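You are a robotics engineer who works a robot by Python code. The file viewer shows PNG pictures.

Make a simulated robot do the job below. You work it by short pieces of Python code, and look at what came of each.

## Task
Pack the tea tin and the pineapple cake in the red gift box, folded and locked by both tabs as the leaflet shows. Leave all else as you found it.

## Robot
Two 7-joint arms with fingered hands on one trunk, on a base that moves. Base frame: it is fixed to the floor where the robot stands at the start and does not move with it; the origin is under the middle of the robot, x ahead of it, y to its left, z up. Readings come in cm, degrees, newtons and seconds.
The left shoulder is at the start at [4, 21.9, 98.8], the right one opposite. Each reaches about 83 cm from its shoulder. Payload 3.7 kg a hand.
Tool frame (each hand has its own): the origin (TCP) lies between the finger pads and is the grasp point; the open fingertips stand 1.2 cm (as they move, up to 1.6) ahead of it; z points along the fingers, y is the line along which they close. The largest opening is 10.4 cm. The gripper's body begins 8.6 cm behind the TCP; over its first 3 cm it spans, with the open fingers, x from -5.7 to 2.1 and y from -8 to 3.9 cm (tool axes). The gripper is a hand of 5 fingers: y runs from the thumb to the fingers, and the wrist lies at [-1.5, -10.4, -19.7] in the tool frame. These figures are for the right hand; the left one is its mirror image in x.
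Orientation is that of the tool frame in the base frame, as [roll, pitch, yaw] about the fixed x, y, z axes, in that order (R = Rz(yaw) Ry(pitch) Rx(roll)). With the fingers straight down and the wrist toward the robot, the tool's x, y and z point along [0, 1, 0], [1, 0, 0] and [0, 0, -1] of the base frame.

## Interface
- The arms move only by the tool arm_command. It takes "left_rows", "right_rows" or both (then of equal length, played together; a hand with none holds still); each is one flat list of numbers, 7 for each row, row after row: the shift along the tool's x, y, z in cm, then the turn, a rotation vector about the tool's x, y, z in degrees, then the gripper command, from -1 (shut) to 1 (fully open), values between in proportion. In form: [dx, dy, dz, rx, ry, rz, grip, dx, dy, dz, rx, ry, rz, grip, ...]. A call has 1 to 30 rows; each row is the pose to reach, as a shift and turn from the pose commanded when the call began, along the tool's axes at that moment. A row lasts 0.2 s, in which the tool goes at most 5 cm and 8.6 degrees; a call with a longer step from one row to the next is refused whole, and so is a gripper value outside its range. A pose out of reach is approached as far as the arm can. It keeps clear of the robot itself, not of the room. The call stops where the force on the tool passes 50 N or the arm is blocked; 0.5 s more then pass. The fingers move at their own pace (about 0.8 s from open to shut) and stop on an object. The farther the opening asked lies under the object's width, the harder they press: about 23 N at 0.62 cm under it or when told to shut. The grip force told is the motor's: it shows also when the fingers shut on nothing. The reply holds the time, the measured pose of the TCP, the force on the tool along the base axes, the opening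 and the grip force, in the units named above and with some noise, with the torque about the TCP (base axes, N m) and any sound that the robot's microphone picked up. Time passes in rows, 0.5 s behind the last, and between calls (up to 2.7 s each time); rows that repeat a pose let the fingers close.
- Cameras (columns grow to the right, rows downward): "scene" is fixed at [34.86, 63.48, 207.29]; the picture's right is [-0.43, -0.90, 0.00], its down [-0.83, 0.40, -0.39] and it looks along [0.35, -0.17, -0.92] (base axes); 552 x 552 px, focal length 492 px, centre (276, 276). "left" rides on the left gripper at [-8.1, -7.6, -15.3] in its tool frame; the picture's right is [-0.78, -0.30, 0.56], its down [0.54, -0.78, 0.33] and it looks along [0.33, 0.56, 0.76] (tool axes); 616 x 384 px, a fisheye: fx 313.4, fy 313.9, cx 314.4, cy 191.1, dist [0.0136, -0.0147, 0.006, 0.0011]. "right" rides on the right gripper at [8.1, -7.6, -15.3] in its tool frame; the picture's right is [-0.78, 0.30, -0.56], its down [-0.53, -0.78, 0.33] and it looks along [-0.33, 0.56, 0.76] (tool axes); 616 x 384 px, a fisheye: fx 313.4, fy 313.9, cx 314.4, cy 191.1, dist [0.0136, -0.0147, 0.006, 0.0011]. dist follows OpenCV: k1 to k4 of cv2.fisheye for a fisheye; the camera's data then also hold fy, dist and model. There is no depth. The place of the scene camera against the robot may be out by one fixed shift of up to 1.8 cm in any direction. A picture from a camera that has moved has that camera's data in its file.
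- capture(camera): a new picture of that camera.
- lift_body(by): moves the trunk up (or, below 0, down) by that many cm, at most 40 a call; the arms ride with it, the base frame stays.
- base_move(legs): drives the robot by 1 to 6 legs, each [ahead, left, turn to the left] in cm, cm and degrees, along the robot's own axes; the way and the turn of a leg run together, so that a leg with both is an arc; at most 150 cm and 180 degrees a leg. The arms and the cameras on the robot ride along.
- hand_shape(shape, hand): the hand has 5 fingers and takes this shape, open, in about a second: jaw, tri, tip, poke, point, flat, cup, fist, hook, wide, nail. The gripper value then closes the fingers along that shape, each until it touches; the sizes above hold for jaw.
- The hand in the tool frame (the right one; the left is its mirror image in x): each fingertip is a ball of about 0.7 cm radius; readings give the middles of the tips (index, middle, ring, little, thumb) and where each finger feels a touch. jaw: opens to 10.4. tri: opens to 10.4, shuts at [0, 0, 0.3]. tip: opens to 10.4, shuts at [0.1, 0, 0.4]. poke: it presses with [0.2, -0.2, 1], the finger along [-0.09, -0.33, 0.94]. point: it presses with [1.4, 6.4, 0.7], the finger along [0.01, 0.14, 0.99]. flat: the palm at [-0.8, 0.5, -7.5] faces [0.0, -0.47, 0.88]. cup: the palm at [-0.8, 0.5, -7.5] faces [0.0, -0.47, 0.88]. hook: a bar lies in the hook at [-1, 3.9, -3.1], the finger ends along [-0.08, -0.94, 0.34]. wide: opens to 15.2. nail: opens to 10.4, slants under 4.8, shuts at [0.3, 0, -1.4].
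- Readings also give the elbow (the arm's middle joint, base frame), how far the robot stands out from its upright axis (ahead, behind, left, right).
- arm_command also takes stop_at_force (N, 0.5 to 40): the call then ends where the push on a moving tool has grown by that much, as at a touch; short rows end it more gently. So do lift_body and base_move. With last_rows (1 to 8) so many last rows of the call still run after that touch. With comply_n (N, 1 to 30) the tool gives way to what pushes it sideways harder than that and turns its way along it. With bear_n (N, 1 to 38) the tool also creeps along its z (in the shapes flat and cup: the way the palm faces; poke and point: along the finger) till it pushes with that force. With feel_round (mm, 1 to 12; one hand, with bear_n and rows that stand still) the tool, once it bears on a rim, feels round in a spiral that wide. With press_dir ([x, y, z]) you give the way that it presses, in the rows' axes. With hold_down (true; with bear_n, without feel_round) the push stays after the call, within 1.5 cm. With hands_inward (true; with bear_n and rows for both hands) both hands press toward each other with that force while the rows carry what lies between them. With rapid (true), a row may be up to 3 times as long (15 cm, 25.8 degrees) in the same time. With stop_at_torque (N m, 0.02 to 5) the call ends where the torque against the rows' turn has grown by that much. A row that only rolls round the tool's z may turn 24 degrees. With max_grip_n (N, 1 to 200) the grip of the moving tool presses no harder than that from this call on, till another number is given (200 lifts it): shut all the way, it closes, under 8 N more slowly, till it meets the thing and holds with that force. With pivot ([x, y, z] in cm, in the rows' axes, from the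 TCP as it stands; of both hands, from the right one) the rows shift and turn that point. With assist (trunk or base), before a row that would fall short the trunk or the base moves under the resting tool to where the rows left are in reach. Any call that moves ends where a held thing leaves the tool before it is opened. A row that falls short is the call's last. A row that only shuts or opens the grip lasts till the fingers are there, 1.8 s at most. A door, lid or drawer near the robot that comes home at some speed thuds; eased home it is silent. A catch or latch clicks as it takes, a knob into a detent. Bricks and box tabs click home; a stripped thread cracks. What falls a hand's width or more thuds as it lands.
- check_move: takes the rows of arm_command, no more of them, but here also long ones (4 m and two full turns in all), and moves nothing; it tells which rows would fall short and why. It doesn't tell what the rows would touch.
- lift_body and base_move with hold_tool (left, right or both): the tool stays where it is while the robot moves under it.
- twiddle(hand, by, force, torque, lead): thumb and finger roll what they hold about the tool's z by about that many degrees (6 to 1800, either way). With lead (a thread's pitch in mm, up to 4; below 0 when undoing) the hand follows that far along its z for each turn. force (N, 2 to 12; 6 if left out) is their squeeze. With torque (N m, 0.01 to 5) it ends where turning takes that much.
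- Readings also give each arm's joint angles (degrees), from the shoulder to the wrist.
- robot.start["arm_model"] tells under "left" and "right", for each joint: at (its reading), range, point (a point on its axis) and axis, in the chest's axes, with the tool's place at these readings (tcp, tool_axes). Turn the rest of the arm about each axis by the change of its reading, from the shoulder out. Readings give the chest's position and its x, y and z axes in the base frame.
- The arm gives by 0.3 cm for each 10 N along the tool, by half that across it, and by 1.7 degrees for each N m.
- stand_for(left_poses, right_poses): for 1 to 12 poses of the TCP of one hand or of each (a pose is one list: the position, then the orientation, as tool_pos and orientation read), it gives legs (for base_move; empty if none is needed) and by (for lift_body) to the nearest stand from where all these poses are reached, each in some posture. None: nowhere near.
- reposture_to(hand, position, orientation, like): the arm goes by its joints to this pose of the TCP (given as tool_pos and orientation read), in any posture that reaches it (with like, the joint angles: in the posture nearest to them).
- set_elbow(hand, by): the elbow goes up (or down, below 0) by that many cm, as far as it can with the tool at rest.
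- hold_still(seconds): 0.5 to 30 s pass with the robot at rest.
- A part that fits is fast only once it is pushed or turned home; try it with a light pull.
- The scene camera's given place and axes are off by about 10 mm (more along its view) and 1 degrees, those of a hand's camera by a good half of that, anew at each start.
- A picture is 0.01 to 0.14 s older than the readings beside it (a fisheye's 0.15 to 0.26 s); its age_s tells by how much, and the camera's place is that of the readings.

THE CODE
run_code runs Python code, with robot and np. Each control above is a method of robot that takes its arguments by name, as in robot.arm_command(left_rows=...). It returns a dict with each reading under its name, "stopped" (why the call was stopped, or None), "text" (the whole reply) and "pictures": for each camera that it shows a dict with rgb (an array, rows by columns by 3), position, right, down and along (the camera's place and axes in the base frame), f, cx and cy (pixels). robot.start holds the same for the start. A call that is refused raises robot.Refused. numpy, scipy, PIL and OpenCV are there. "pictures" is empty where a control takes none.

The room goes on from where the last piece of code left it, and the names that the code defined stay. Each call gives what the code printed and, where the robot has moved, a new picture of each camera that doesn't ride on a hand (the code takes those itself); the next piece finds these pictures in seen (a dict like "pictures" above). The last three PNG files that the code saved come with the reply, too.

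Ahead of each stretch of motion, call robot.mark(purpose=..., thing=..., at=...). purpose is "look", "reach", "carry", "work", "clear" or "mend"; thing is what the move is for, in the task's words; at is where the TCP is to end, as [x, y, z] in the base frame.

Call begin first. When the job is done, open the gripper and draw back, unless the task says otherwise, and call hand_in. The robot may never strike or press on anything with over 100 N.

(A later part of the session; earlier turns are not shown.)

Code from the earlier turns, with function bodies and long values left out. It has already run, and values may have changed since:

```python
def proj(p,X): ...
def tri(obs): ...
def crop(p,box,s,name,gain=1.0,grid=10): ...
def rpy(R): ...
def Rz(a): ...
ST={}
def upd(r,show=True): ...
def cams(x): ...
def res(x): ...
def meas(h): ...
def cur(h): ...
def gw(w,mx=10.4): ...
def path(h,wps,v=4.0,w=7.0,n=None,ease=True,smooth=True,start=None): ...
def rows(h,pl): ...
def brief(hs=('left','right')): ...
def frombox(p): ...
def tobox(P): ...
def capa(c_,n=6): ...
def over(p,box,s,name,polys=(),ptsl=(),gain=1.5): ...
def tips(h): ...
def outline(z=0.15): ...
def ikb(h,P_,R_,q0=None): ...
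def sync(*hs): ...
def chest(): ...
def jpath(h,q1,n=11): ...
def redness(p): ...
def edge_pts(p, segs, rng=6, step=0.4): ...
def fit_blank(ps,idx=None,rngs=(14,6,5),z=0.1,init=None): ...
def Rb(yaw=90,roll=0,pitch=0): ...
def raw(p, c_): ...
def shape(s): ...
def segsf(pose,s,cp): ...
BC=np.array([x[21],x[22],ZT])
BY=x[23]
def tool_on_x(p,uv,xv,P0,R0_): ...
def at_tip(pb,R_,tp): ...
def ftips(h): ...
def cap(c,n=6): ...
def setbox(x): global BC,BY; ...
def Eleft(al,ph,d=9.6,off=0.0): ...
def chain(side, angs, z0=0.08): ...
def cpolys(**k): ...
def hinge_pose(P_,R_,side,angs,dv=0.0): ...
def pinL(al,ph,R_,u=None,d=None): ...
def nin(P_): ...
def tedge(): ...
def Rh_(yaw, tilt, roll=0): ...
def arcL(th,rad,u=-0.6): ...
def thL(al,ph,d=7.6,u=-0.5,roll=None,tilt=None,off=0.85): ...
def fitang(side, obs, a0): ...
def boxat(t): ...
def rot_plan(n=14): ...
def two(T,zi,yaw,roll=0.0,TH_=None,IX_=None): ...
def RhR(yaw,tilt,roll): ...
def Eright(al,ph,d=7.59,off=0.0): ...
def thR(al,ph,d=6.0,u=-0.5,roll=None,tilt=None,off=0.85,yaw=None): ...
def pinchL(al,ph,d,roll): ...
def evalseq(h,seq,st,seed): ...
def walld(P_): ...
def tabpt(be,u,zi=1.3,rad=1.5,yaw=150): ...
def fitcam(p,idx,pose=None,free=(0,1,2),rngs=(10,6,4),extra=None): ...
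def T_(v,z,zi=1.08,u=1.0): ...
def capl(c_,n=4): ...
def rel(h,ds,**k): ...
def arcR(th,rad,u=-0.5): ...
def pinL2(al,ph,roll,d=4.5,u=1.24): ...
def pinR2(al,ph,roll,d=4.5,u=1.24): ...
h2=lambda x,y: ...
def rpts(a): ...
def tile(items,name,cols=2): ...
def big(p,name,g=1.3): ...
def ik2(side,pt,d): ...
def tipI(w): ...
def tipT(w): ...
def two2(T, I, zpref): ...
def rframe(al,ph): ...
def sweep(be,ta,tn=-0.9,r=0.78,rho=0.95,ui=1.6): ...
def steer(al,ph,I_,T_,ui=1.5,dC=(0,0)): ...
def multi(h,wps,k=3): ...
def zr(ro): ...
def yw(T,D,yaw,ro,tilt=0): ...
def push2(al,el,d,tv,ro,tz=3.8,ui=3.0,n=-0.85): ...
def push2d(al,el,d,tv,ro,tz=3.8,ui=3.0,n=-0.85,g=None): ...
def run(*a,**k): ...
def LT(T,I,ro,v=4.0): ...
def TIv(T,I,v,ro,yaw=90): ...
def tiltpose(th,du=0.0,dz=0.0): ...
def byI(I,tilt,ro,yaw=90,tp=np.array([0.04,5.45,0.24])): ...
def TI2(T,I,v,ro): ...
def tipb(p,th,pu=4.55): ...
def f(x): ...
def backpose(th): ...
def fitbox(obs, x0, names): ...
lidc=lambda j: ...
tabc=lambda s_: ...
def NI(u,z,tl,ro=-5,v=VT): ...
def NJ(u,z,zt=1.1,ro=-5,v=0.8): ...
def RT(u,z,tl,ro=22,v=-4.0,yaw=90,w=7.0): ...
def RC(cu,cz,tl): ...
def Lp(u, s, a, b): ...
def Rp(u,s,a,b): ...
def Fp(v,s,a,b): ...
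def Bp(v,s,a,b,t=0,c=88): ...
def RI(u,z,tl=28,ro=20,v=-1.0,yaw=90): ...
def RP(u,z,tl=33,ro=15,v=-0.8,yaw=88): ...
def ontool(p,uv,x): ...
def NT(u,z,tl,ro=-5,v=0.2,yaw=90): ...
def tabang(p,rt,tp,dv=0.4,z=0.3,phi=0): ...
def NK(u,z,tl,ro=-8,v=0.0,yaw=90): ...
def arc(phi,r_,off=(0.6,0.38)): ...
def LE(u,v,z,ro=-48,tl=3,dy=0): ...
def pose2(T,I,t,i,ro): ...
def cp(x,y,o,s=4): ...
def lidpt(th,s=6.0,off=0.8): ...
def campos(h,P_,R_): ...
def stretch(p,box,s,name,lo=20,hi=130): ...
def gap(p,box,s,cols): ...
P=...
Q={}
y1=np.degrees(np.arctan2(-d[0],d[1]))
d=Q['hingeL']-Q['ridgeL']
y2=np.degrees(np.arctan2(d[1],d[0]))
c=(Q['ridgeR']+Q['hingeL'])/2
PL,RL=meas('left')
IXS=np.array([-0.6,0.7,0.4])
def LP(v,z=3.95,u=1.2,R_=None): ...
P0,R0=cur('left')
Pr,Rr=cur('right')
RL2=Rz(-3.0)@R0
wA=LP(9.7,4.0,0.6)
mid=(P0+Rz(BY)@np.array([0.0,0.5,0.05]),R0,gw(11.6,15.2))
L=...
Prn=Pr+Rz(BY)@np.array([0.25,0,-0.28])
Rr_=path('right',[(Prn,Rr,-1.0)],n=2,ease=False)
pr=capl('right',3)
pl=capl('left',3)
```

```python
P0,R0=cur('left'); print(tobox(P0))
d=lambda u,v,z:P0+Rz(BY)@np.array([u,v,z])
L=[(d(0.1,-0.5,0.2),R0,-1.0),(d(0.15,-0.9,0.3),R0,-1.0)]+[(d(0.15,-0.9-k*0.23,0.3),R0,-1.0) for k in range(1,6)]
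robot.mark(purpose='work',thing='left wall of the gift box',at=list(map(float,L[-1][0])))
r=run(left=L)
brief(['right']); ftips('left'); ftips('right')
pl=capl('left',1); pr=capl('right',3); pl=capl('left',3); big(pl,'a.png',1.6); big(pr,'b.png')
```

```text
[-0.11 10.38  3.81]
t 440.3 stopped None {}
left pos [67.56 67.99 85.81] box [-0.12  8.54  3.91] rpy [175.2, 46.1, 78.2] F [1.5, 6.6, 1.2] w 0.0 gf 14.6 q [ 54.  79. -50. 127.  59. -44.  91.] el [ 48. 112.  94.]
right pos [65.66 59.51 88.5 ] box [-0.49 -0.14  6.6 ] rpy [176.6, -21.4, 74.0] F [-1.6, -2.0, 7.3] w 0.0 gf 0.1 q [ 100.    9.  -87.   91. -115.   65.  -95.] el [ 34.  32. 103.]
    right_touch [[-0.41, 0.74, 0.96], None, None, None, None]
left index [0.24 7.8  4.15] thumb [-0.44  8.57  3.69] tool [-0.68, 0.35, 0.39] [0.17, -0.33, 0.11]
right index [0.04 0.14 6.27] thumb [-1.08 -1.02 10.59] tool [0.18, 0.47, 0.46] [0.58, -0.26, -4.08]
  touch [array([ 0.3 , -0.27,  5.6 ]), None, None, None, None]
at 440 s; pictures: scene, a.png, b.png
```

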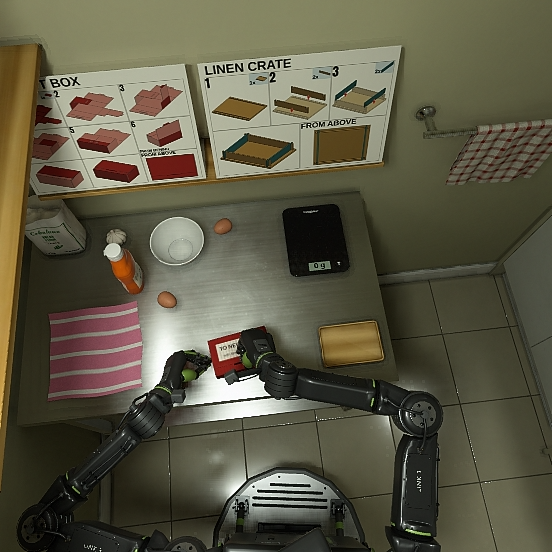

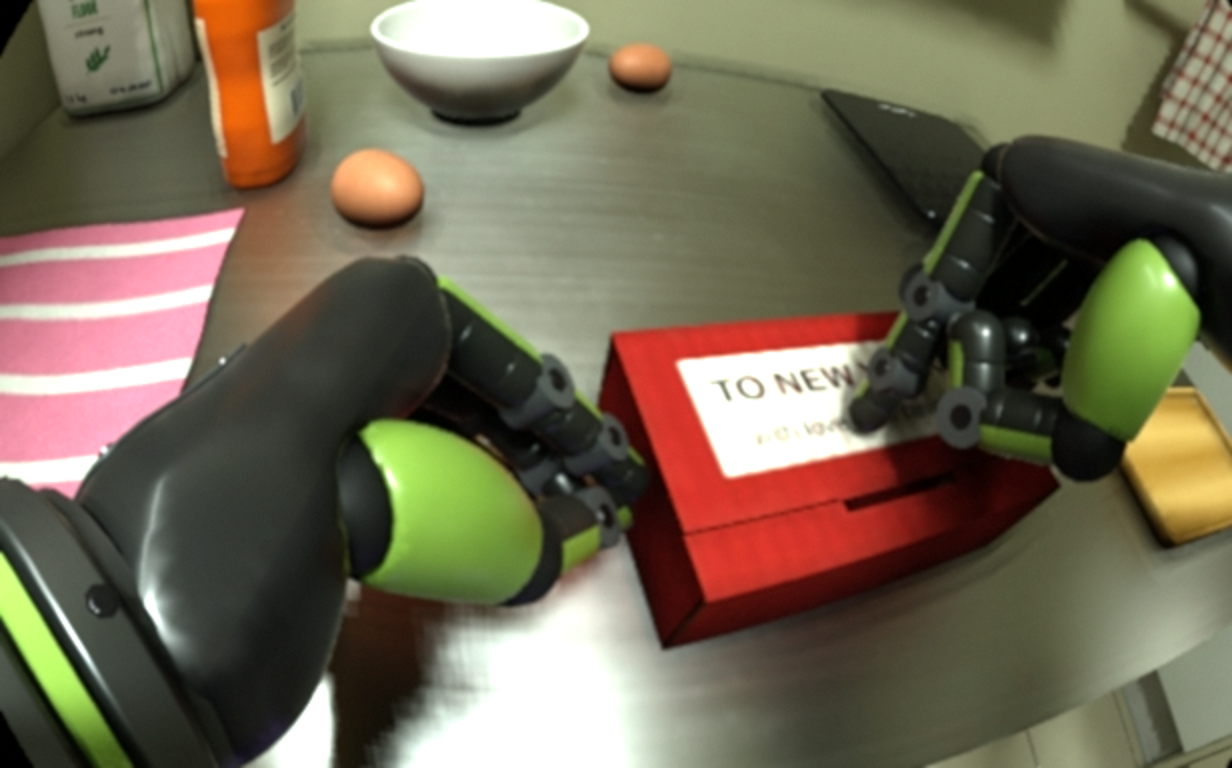

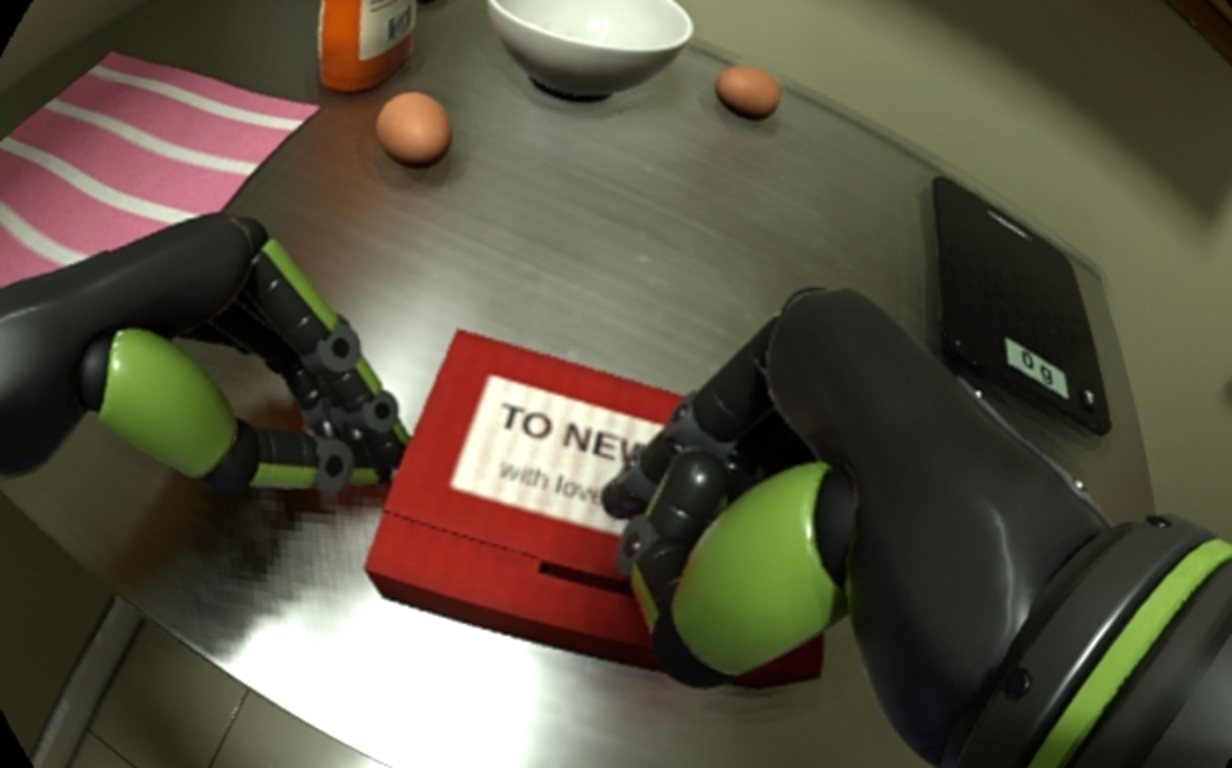

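```python
P0,R0=cur('left')
Pn=P0+Rz(BY)@np.array([-0.3,2.0,0.9])
robot.mark(purpose='clear',thing='left wall of the gift box',at=list(map(float,Pn)))
r=run(left=path('left',[(P0+Rz(BY)@np.array([0,0.9,0.05]),R0,-1.0),(Pn,R0,-0.8)],n=4,ease=False))
brief(['right']); ftips('left'); ftips('right')
pl=capl('left',1); pr=capl('right',3); pl=capl('left',3); big(pl,'a.png',1.6); big(pr,'b.png')
```

```text
t 441.6 stopped None {}
left pos [67.5  69.76 86.67] box [-0.49 10.28  4.77] rpy [175.4, 46.2, 78.1] F [0.7, 0.9, 0.1] w 1.31 gf 0.1 q [ 54.  84. -49. 127.  64. -41.  87.] el [ 47. 113.  96.]
right pos [65.81 59.38 88.18] box [-0.31 -0.24  6.28] rpy [176.6, -21.4, 74.0] F [0.5, -1.5, 7.2] w 0.0 gf 0.1 q [ 100.    9.  -87.   90. -115.   64.  -95.] el [ 34.  32. 103.]
    right_touch [[-0.43, 0.69, 1.06], None, None, None, None]
left index [0.87 9.59 5.  ] thumb [-2.09 10.01  4.46] tool [-0.61, 1.35, 0.42] [0.01, -1.62, 0.31]
right index [0.03 0.08 5.95] thumb [-0.91 -1.12 10.27] tool [0.21, 0.28, 0.46] [0.58, -0.26, -4.08]
  touch [array([ 0.43, -0.34,  5.18]), None, None, None, None]
at 442 s; pictures: scene, a.png, b.png
```

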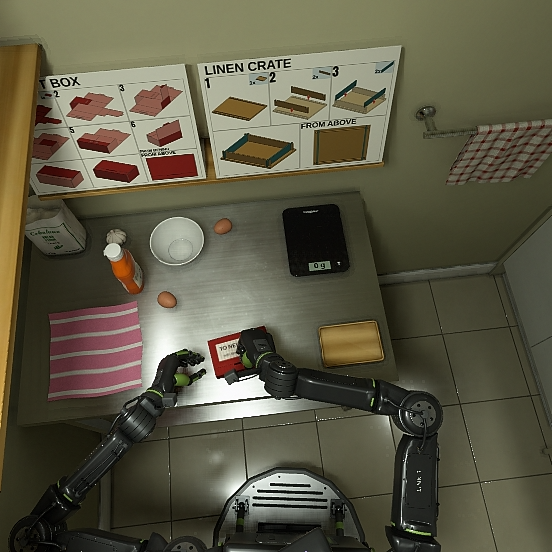

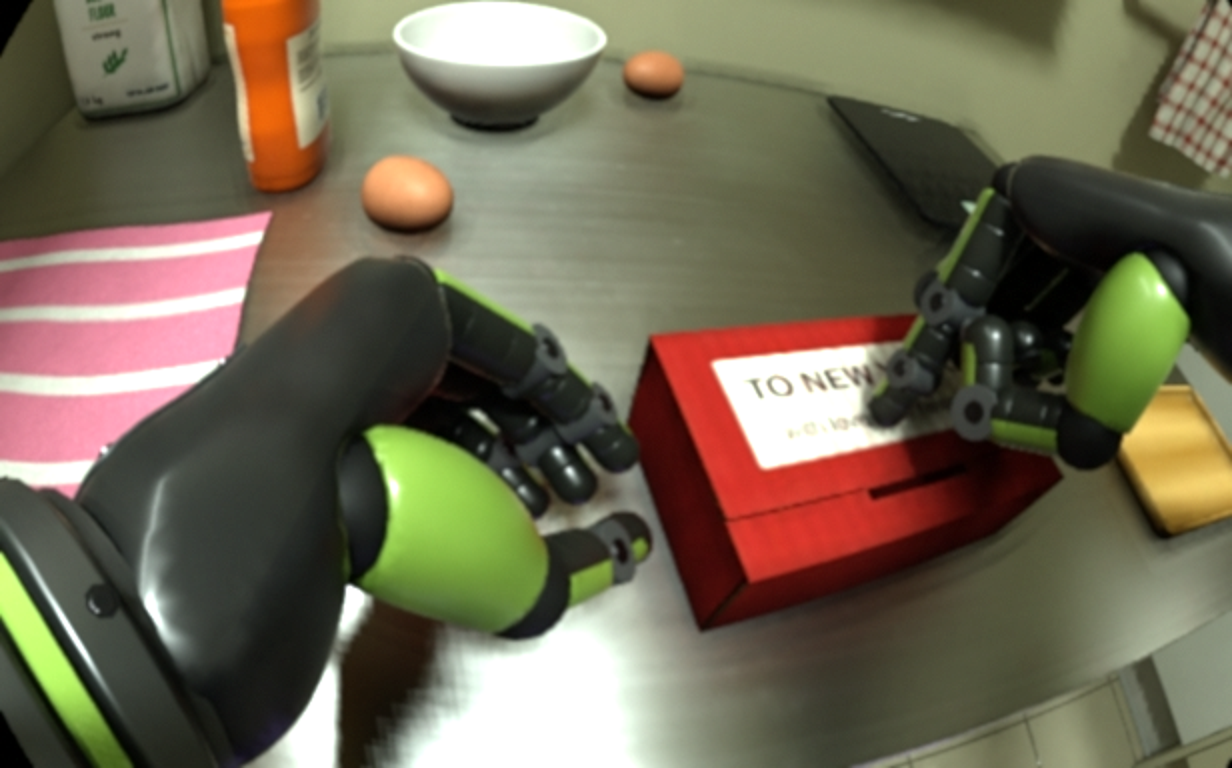

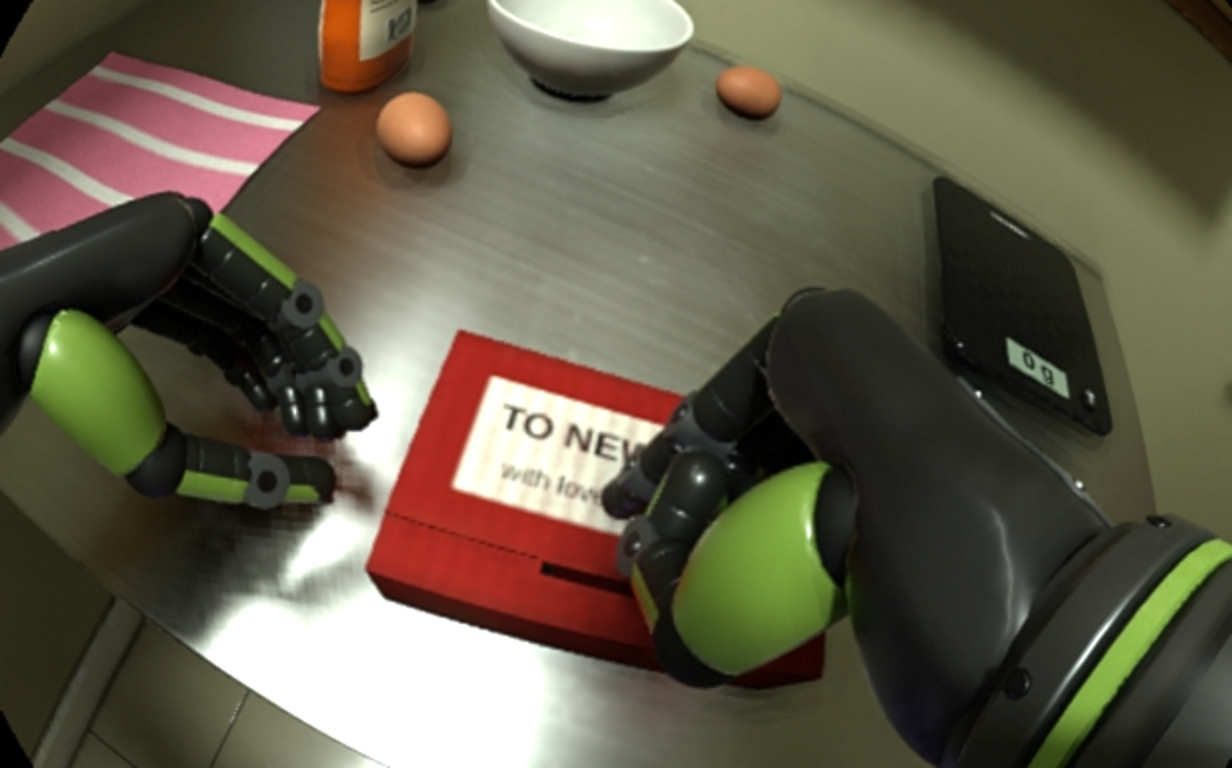

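```python
P0,R0=cur('right')
Pn=P0+Rz(BY)@np.array([-0.8,-1.5,4.0])
robot.mark(purpose='clear',thing='lid of the gift box',at=list(map(float,Pn)))
pth=[(P0+np.array([0,0,0.4]),R0,-1.0),(P0+Rz(BY)@np.array([0,0,1.2]),R0,-1.0),(P0+Rz(BY)@np.array([-0.3,-0.6,2.6]),R0,-1.0),(Pn,R0,-1.0)]
r=run(right=pth)
pl=capl('left',1); pr=capl('right',3); pl=capl('left',4); big(pl,'a.png',1.6); big(pr,'b.png'); crop(pl,(300,140,550,330),5,'c.png',2.5)
```

```text
t 442.9 stopped None {}
right pos [64.63 58.05 91.77] box [-1.24 -1.76  9.87] rpy [177.2, -21.4, 73.9] F [-0.2, 0.1, 0.0] w 0.0 gf 0.1 q [ 103.   11.  -85.   91. -110.   67.  -98.] el [ 33.  31. 105.]
at 443 s; pictures: scene, a.png, b.png, c.png
```

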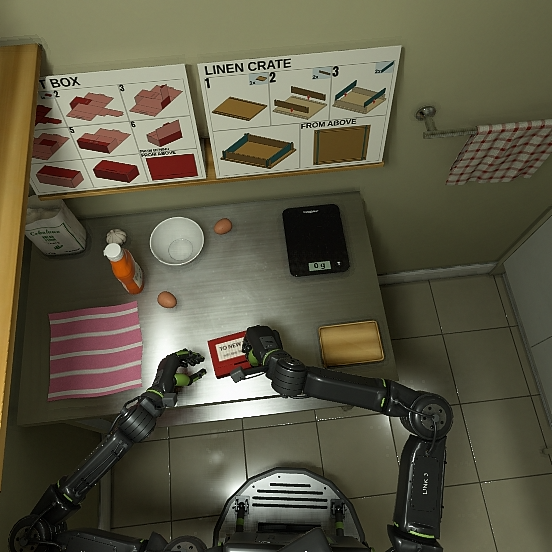

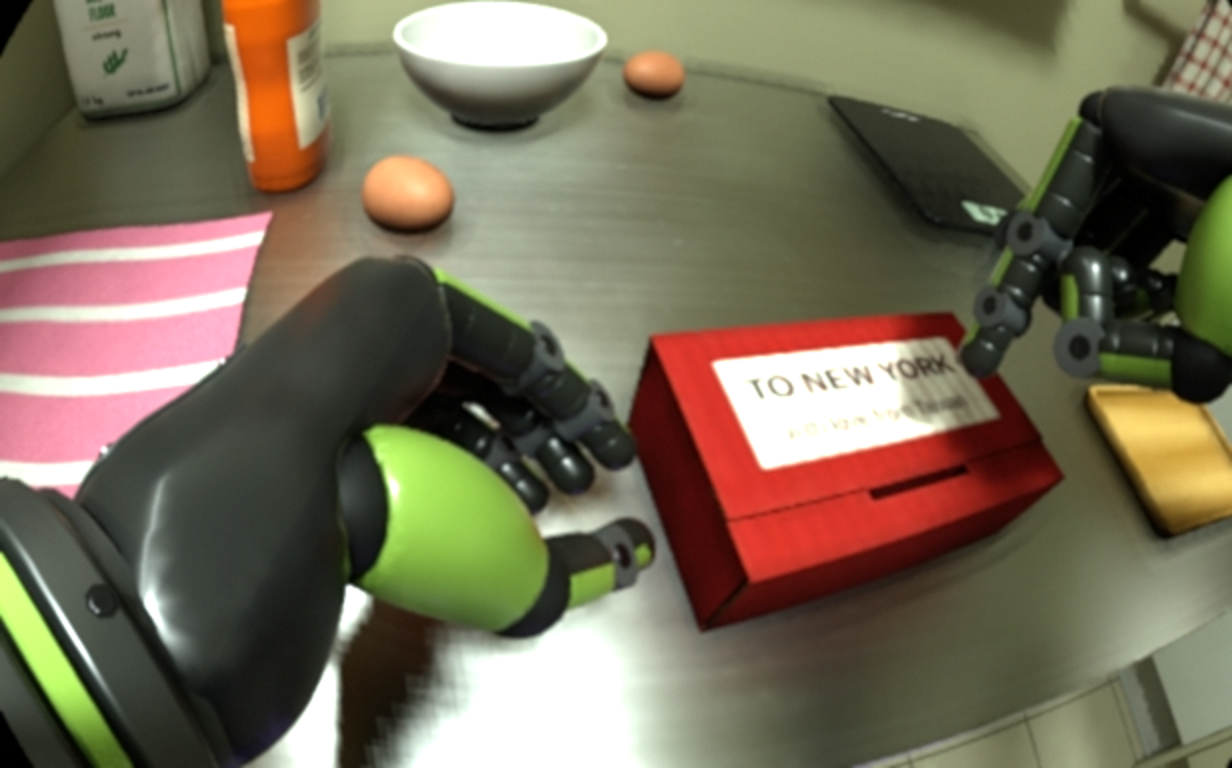

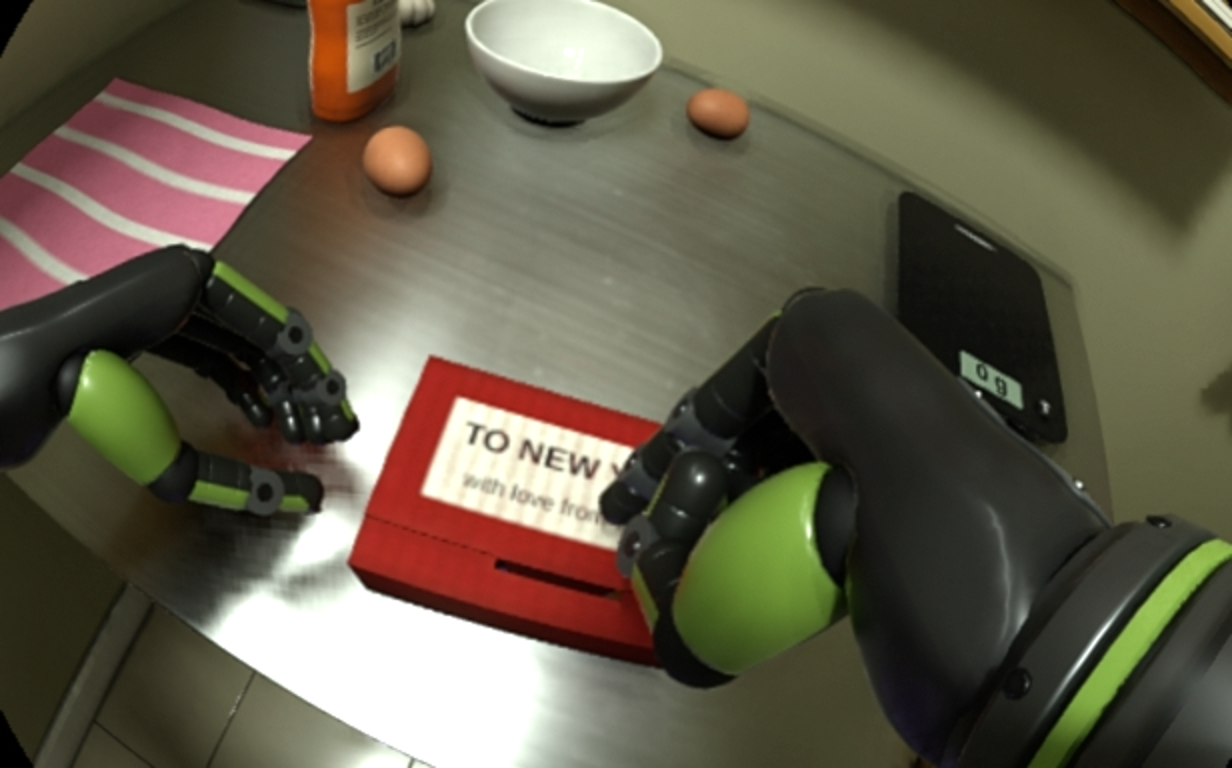

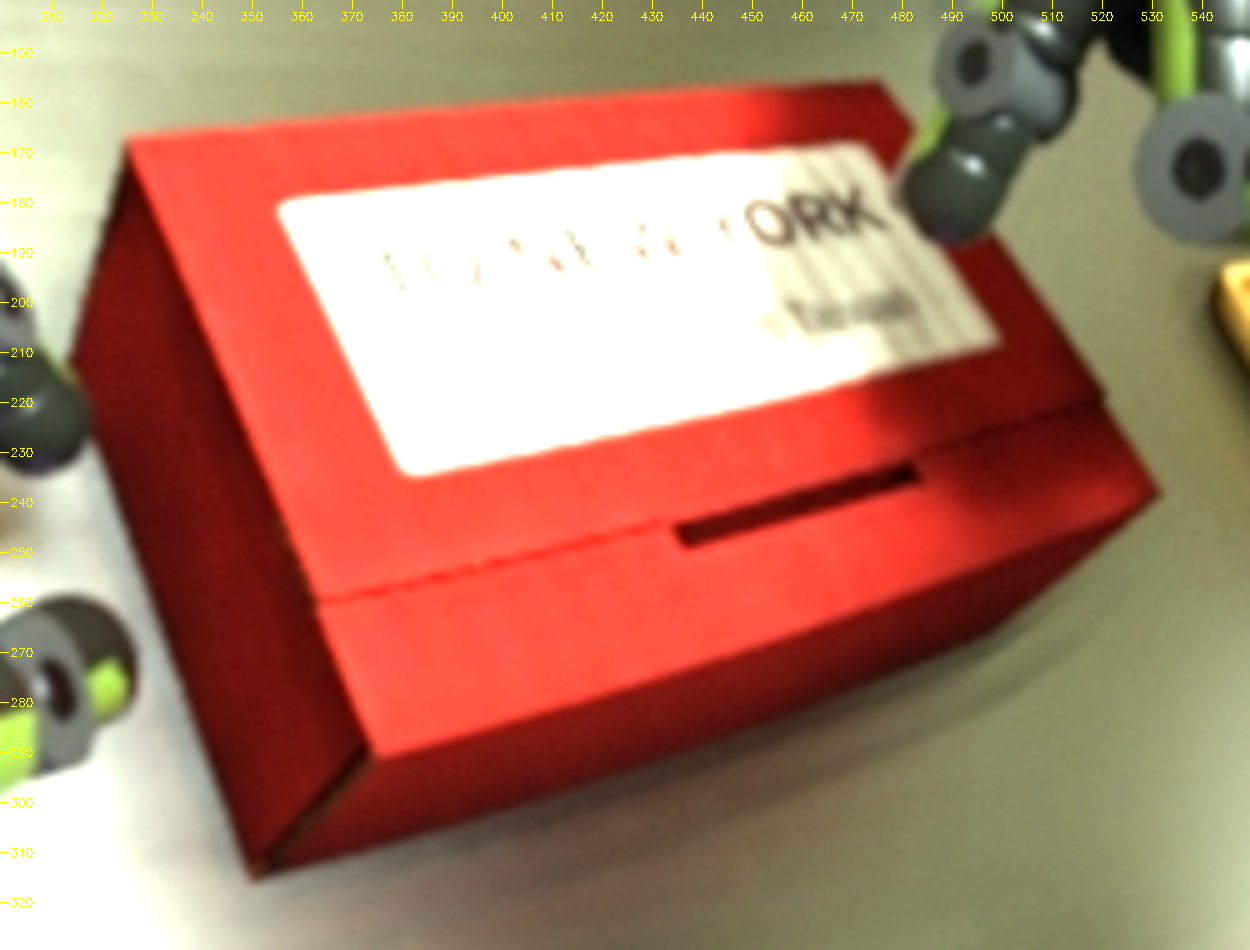

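```python
PL,RL=cur('left'); PR,RR=cur('right')
TL=(frombox([-8,11,14]),RL); TR=(frombox([-8,-14,15]),RR)
for h,(P0,R0),T in (('left',(PL,RL),TL),('right',(PR,RR),TR)):
    q=None
    for s in (0.33,0.66,1.0):
        k=ikb(h,P0+(T[0]-P0)*s,T[1],q); q=k[0]; print(h,s,k,round(float(walld(k[3])),1))
pL=path('left',[(PL+Rz(BY)@np.array([-1.2,0.5,3.2]),RL,-0.5),(TL[0],RL,1.0)],v=2.2)
pR=path('right',[(TR[0],RR,1.0)],n=len(pL))
run(left=pL,right=pR,check=True)
print(TL[0],TR[0],len(pL))
```

```text
left 0.33 (array([ 56.,  87., -45., 131.,  70., -45.,  88.]), np.float64(0.0), 13, array([ 46., 114.,  97.])) 14.7
left 0.66 (array([ 59.,  90., -41., 135.,  76., -49.,  89.]), np.float64(0.0), 9, array([ 45., 115.,  98.])) 14.1
left 1.0 (array([ 63.,  92., -37., 138.,  83., -54.,  89.]), np.float64(0.0), 6, array([ 44., 115.,  99.])) 14.4
right 0.33 (array([ 110.,   19.,  -89.,   98., -104.,   63.,  -97.]), np.float64(0.0), 42, array([ 29.,  28., 108.])) 101.4
right 0.66 (array([ 111.,   27.,  -87.,  104., -101.,   65., -101.]), np.float64(0.0), 40, array([ 25.,  25., 108.])) 105.6
right 1.0 (array([ 111.,   35.,  -84.,  108.,  -97.,   67., -105.]), np.float64(0.0), 36, array([ 22.,  22., 108.])) 109.4
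CHECK 7 every row is in reach
left fingertips at the last pose, as now bent (base frame): [[61.3, 71.0, 95.8], [61.6, 72.1, 94.6], [61.9, 73.5, 93.7], [62.4, 75.4, 93.4], [58.5, 71.9, 95.2]]
right fingertips at the last pose, as now bent (base frame): [[56.1, 47.5, 96.6], [54.6, 45.0, 100.8], [53.7, 43.4, 100.9], [53.2, 42.1, 101.1], [55.1, 46.5, 100.8]]
[60.24 71.81 95.9 ] [55.8 47.2 96.9] 7
at 443 s; pictures: scene
```

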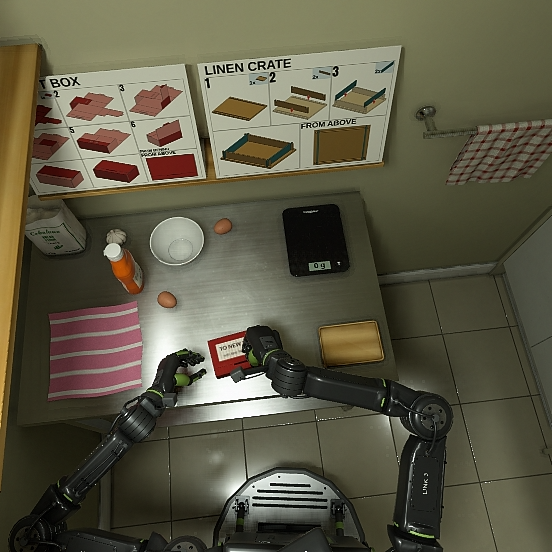

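```python
TL=(frombox([-2.5,9.5,18]),RL); TR=(frombox([-8,-14,17]),RR)
q=None; ok=True
for s in (0.33,0.66,1.0):
    k=ikb('left',PL+(TL[0]-PL)*s,RL,q); q=k[0]; print(s,k,round(float(walld(k[3])),1)); ok&=walld(k[3])>=14.3
pL=path('left',[(PL+Rz(BY)@np.array([-0.5,0.1,3.4]),RL,-0.5),(TL[0],RL,1.0)],v=2.2)
pR=path('right',[(TR[0],RR,1.0)],n=len(pL))
if ok:
    robot.mark(purpose='clear',thing='red gift box',at=list(map(float,TR[0])))
    r=run(left=pL,right=pR,max_grip_n=200)
    pl=capl('left',1); pr=capl('right',3); pl=capl('left',4); big(pl,'a.png',1.4); big(pr,'b.png',1.4)
    ps=cap('scene',4); c=proj(ps,frombox([0,0,3]))[0]; crop(ps,(int(c[0])-60,int(c[1])-60,int(c[0])+60,int(c[1])+60),7,'c.png',1.2)
```

```text
0.33 (array([ 59.,  82., -44., 127.,  72., -50.,  85.]), np.float64(0.0), 17, array([ 48., 113.,  96.])) 15.0
0.66 (array([ 66.,  80., -42., 126.,  77., -58.,  84.]), np.float64(0.0), 18, array([ 49., 112.,  96.])) 15.6
1.0 (array([ 77.,  77., -43., 124.,  82., -66.,  84.]), np.float64(0.0), 20, array([ 50., 111.,  97.])) 16.2
t 444.9 stopped None {}
left pos [65.01 69.34 99.52] box [-2.87  9.42 17.62] rpy [175.4, 46.2, 78.1] F [-0.4, -0.9, 0.2] w 14.63 gf 0.1 q [ 74.  77. -40. 126.  81. -66.  85.] el [ 50. 111.  97.]
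right pos [55.91 47.15 98.87] box [ -7.89 -14.03  16.97] rpy [177.2, -21.4, 73.9] F [0.2, -0.9, -0.3] w 0.0 gf 0.0 q [ 108.   34.  -77.  105.  -97.   73. -107.] el [ 23.  23. 107.]
at 445 s; pictures: scene, a.png, b.png, c.png
```

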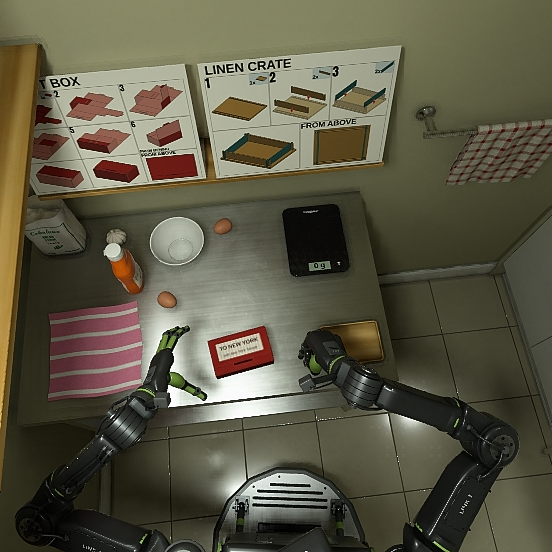

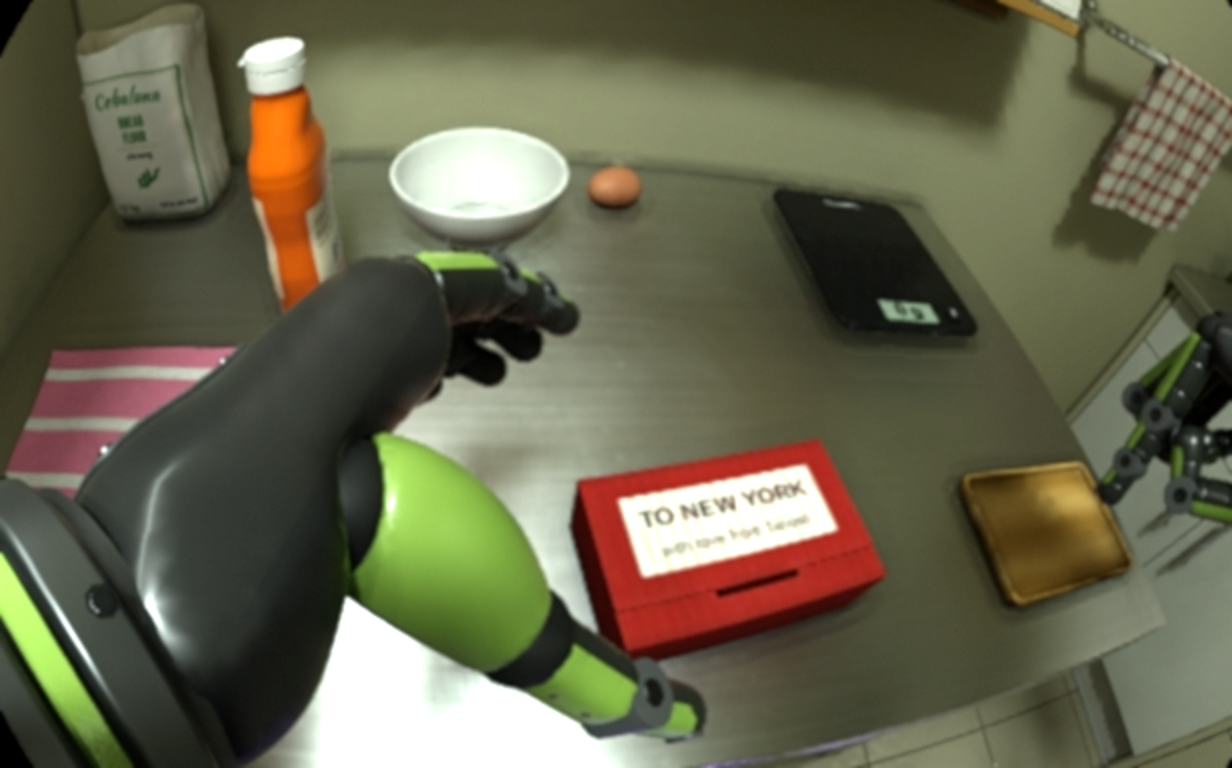

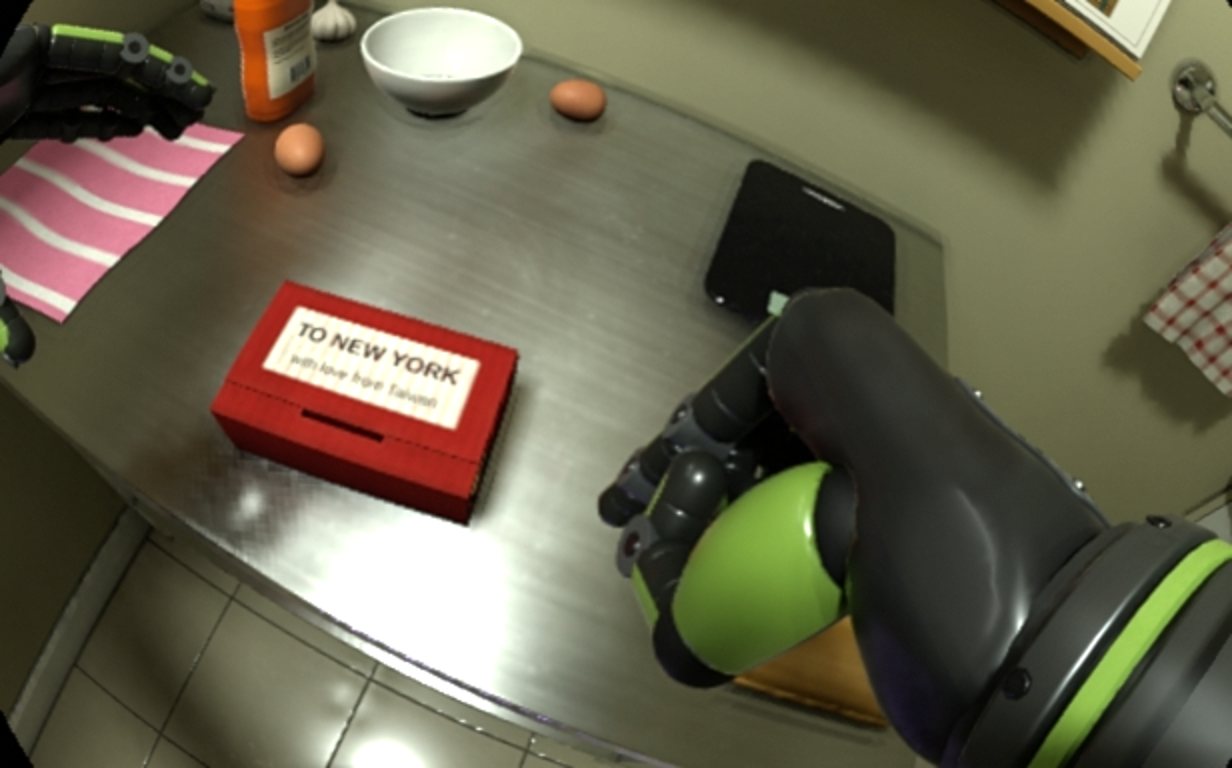

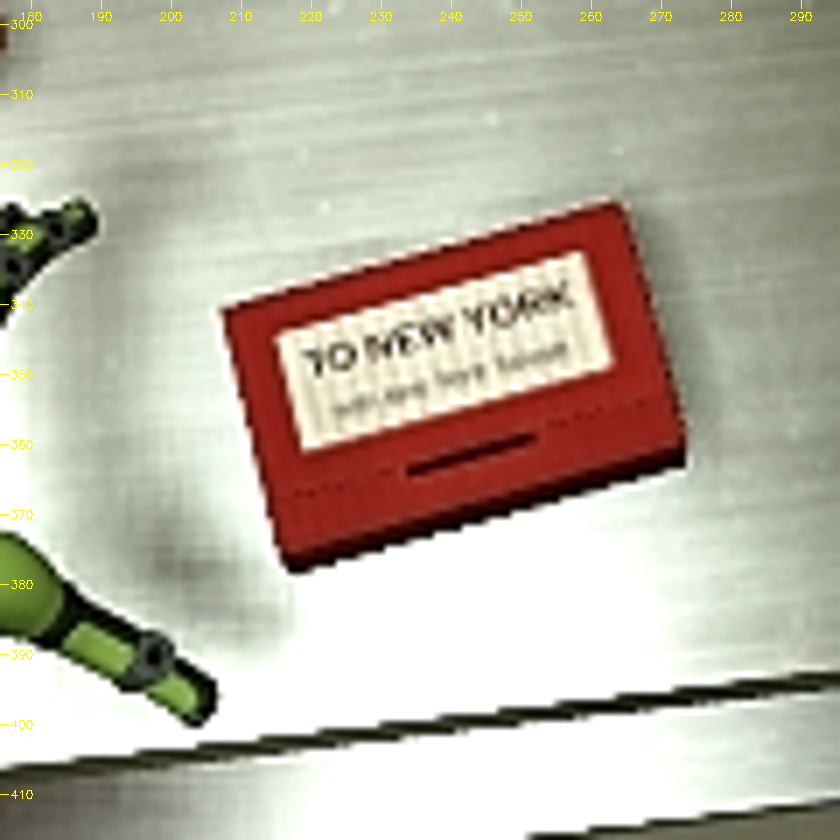

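```python
robot.mark(purpose='clear',thing='red gift box',at=list(map(float,meas('right')[0])))
r=robot.hand_shape(shape='jaw',hand='right'); upd(r,False); print(r.get('heard')); brief()
ps=cap('scene',4); p0=robot.start['pictures']['scene']
tile([(p0,(0,180,420,440),2,1.2),(ps,(0,180,420,440),2,1.2)],'a.png',1)
pr=capl('right',5); crop(pr,(95,130,275,275),6,'b.png',2.0)
```

```text
None
left pos [65.01 69.35 99.51] box [-2.87  9.43 17.61] rpy [175.4, 46.2, 78.1] F [-0.8, -0.6, 0.4] w 15.19 gf 0.0 q [ 74.  77. -40. 126.  81. -66.  85.] el [ 50. 111.  97.]
right pos [55.91 47.11 98.85] box [ -7.88 -14.07  16.95] rpy [177.2, -21.4, 73.8] F [-0.1, 0.7, -0.7] w 9.56 gf 0.0 q [ 108.   34.  -77.  105.  -97.   73. -108.] el [ 23.  23. 107.]
at 446 s; pictures: scene, t.png, a.png, b.png
```

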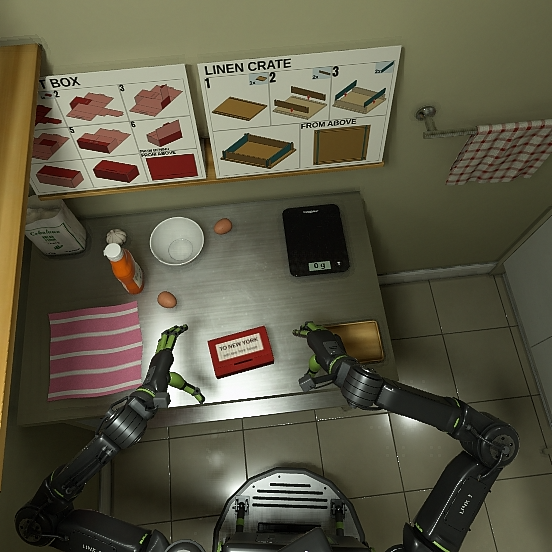

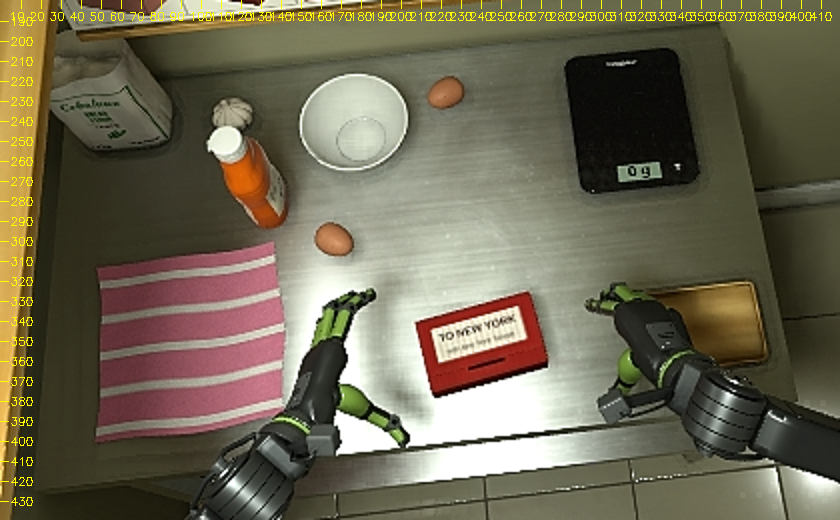

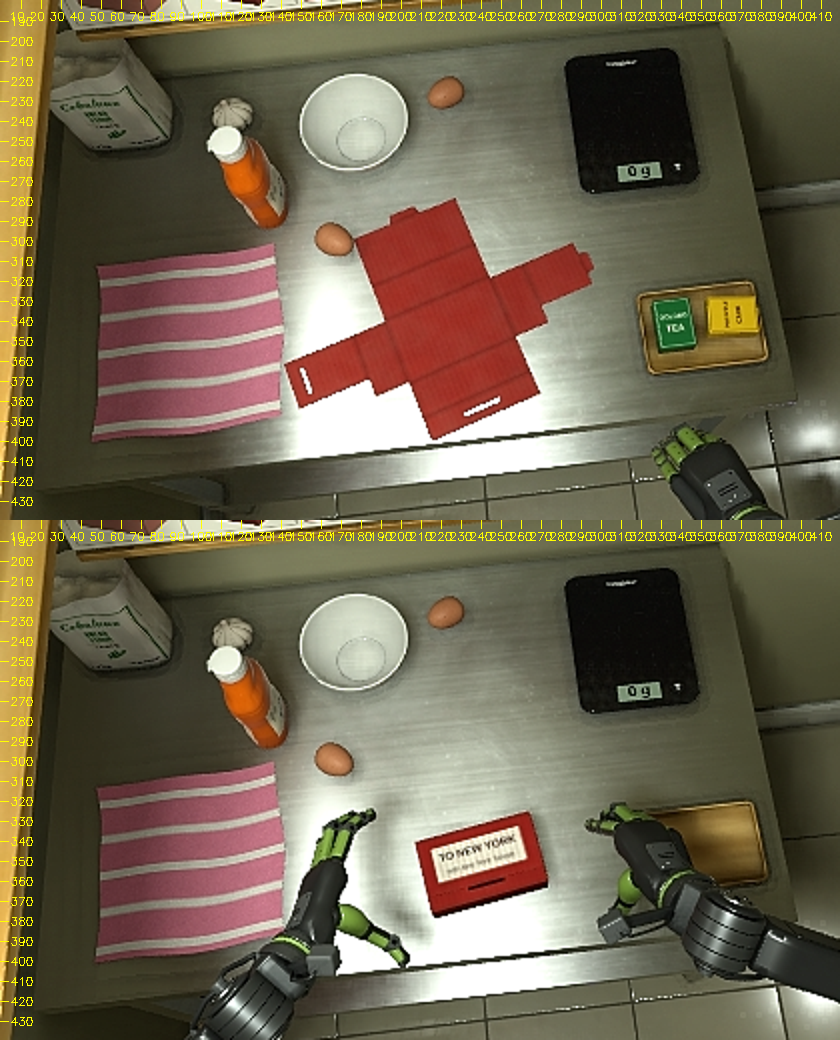

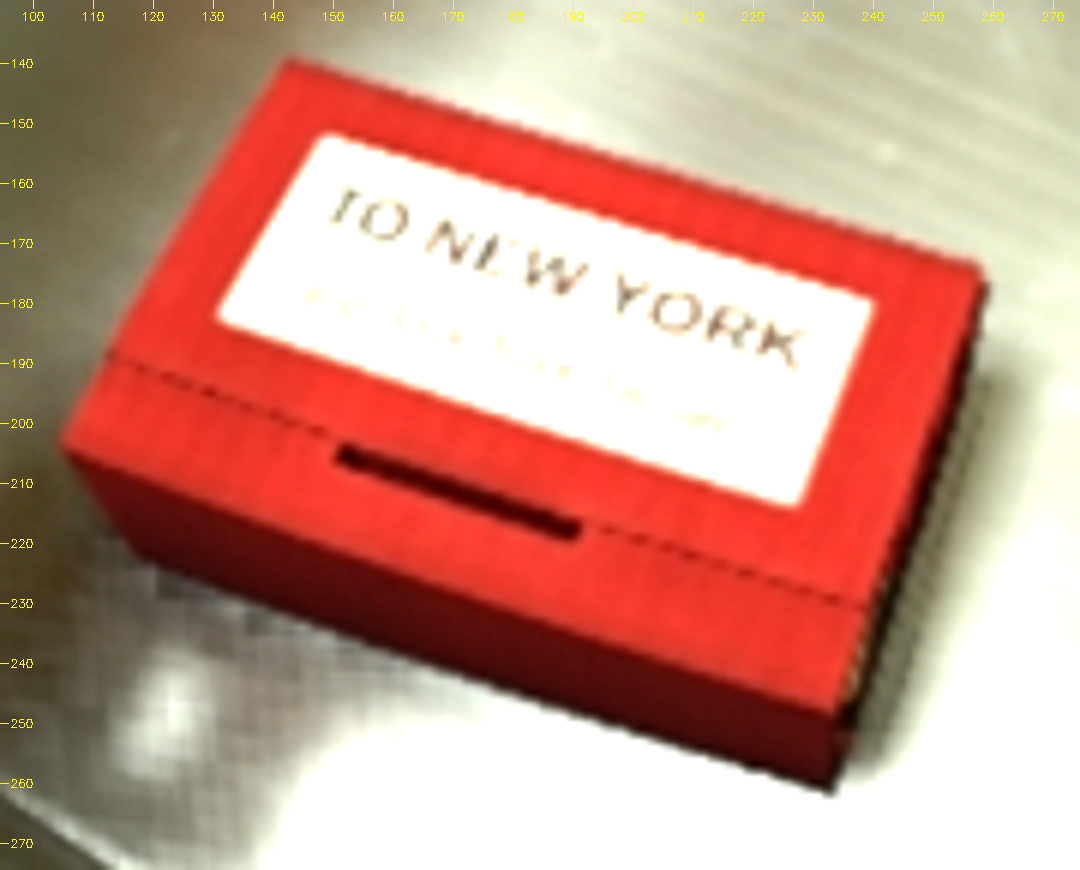

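Request:
hand_in()

```text
Handed in.
```

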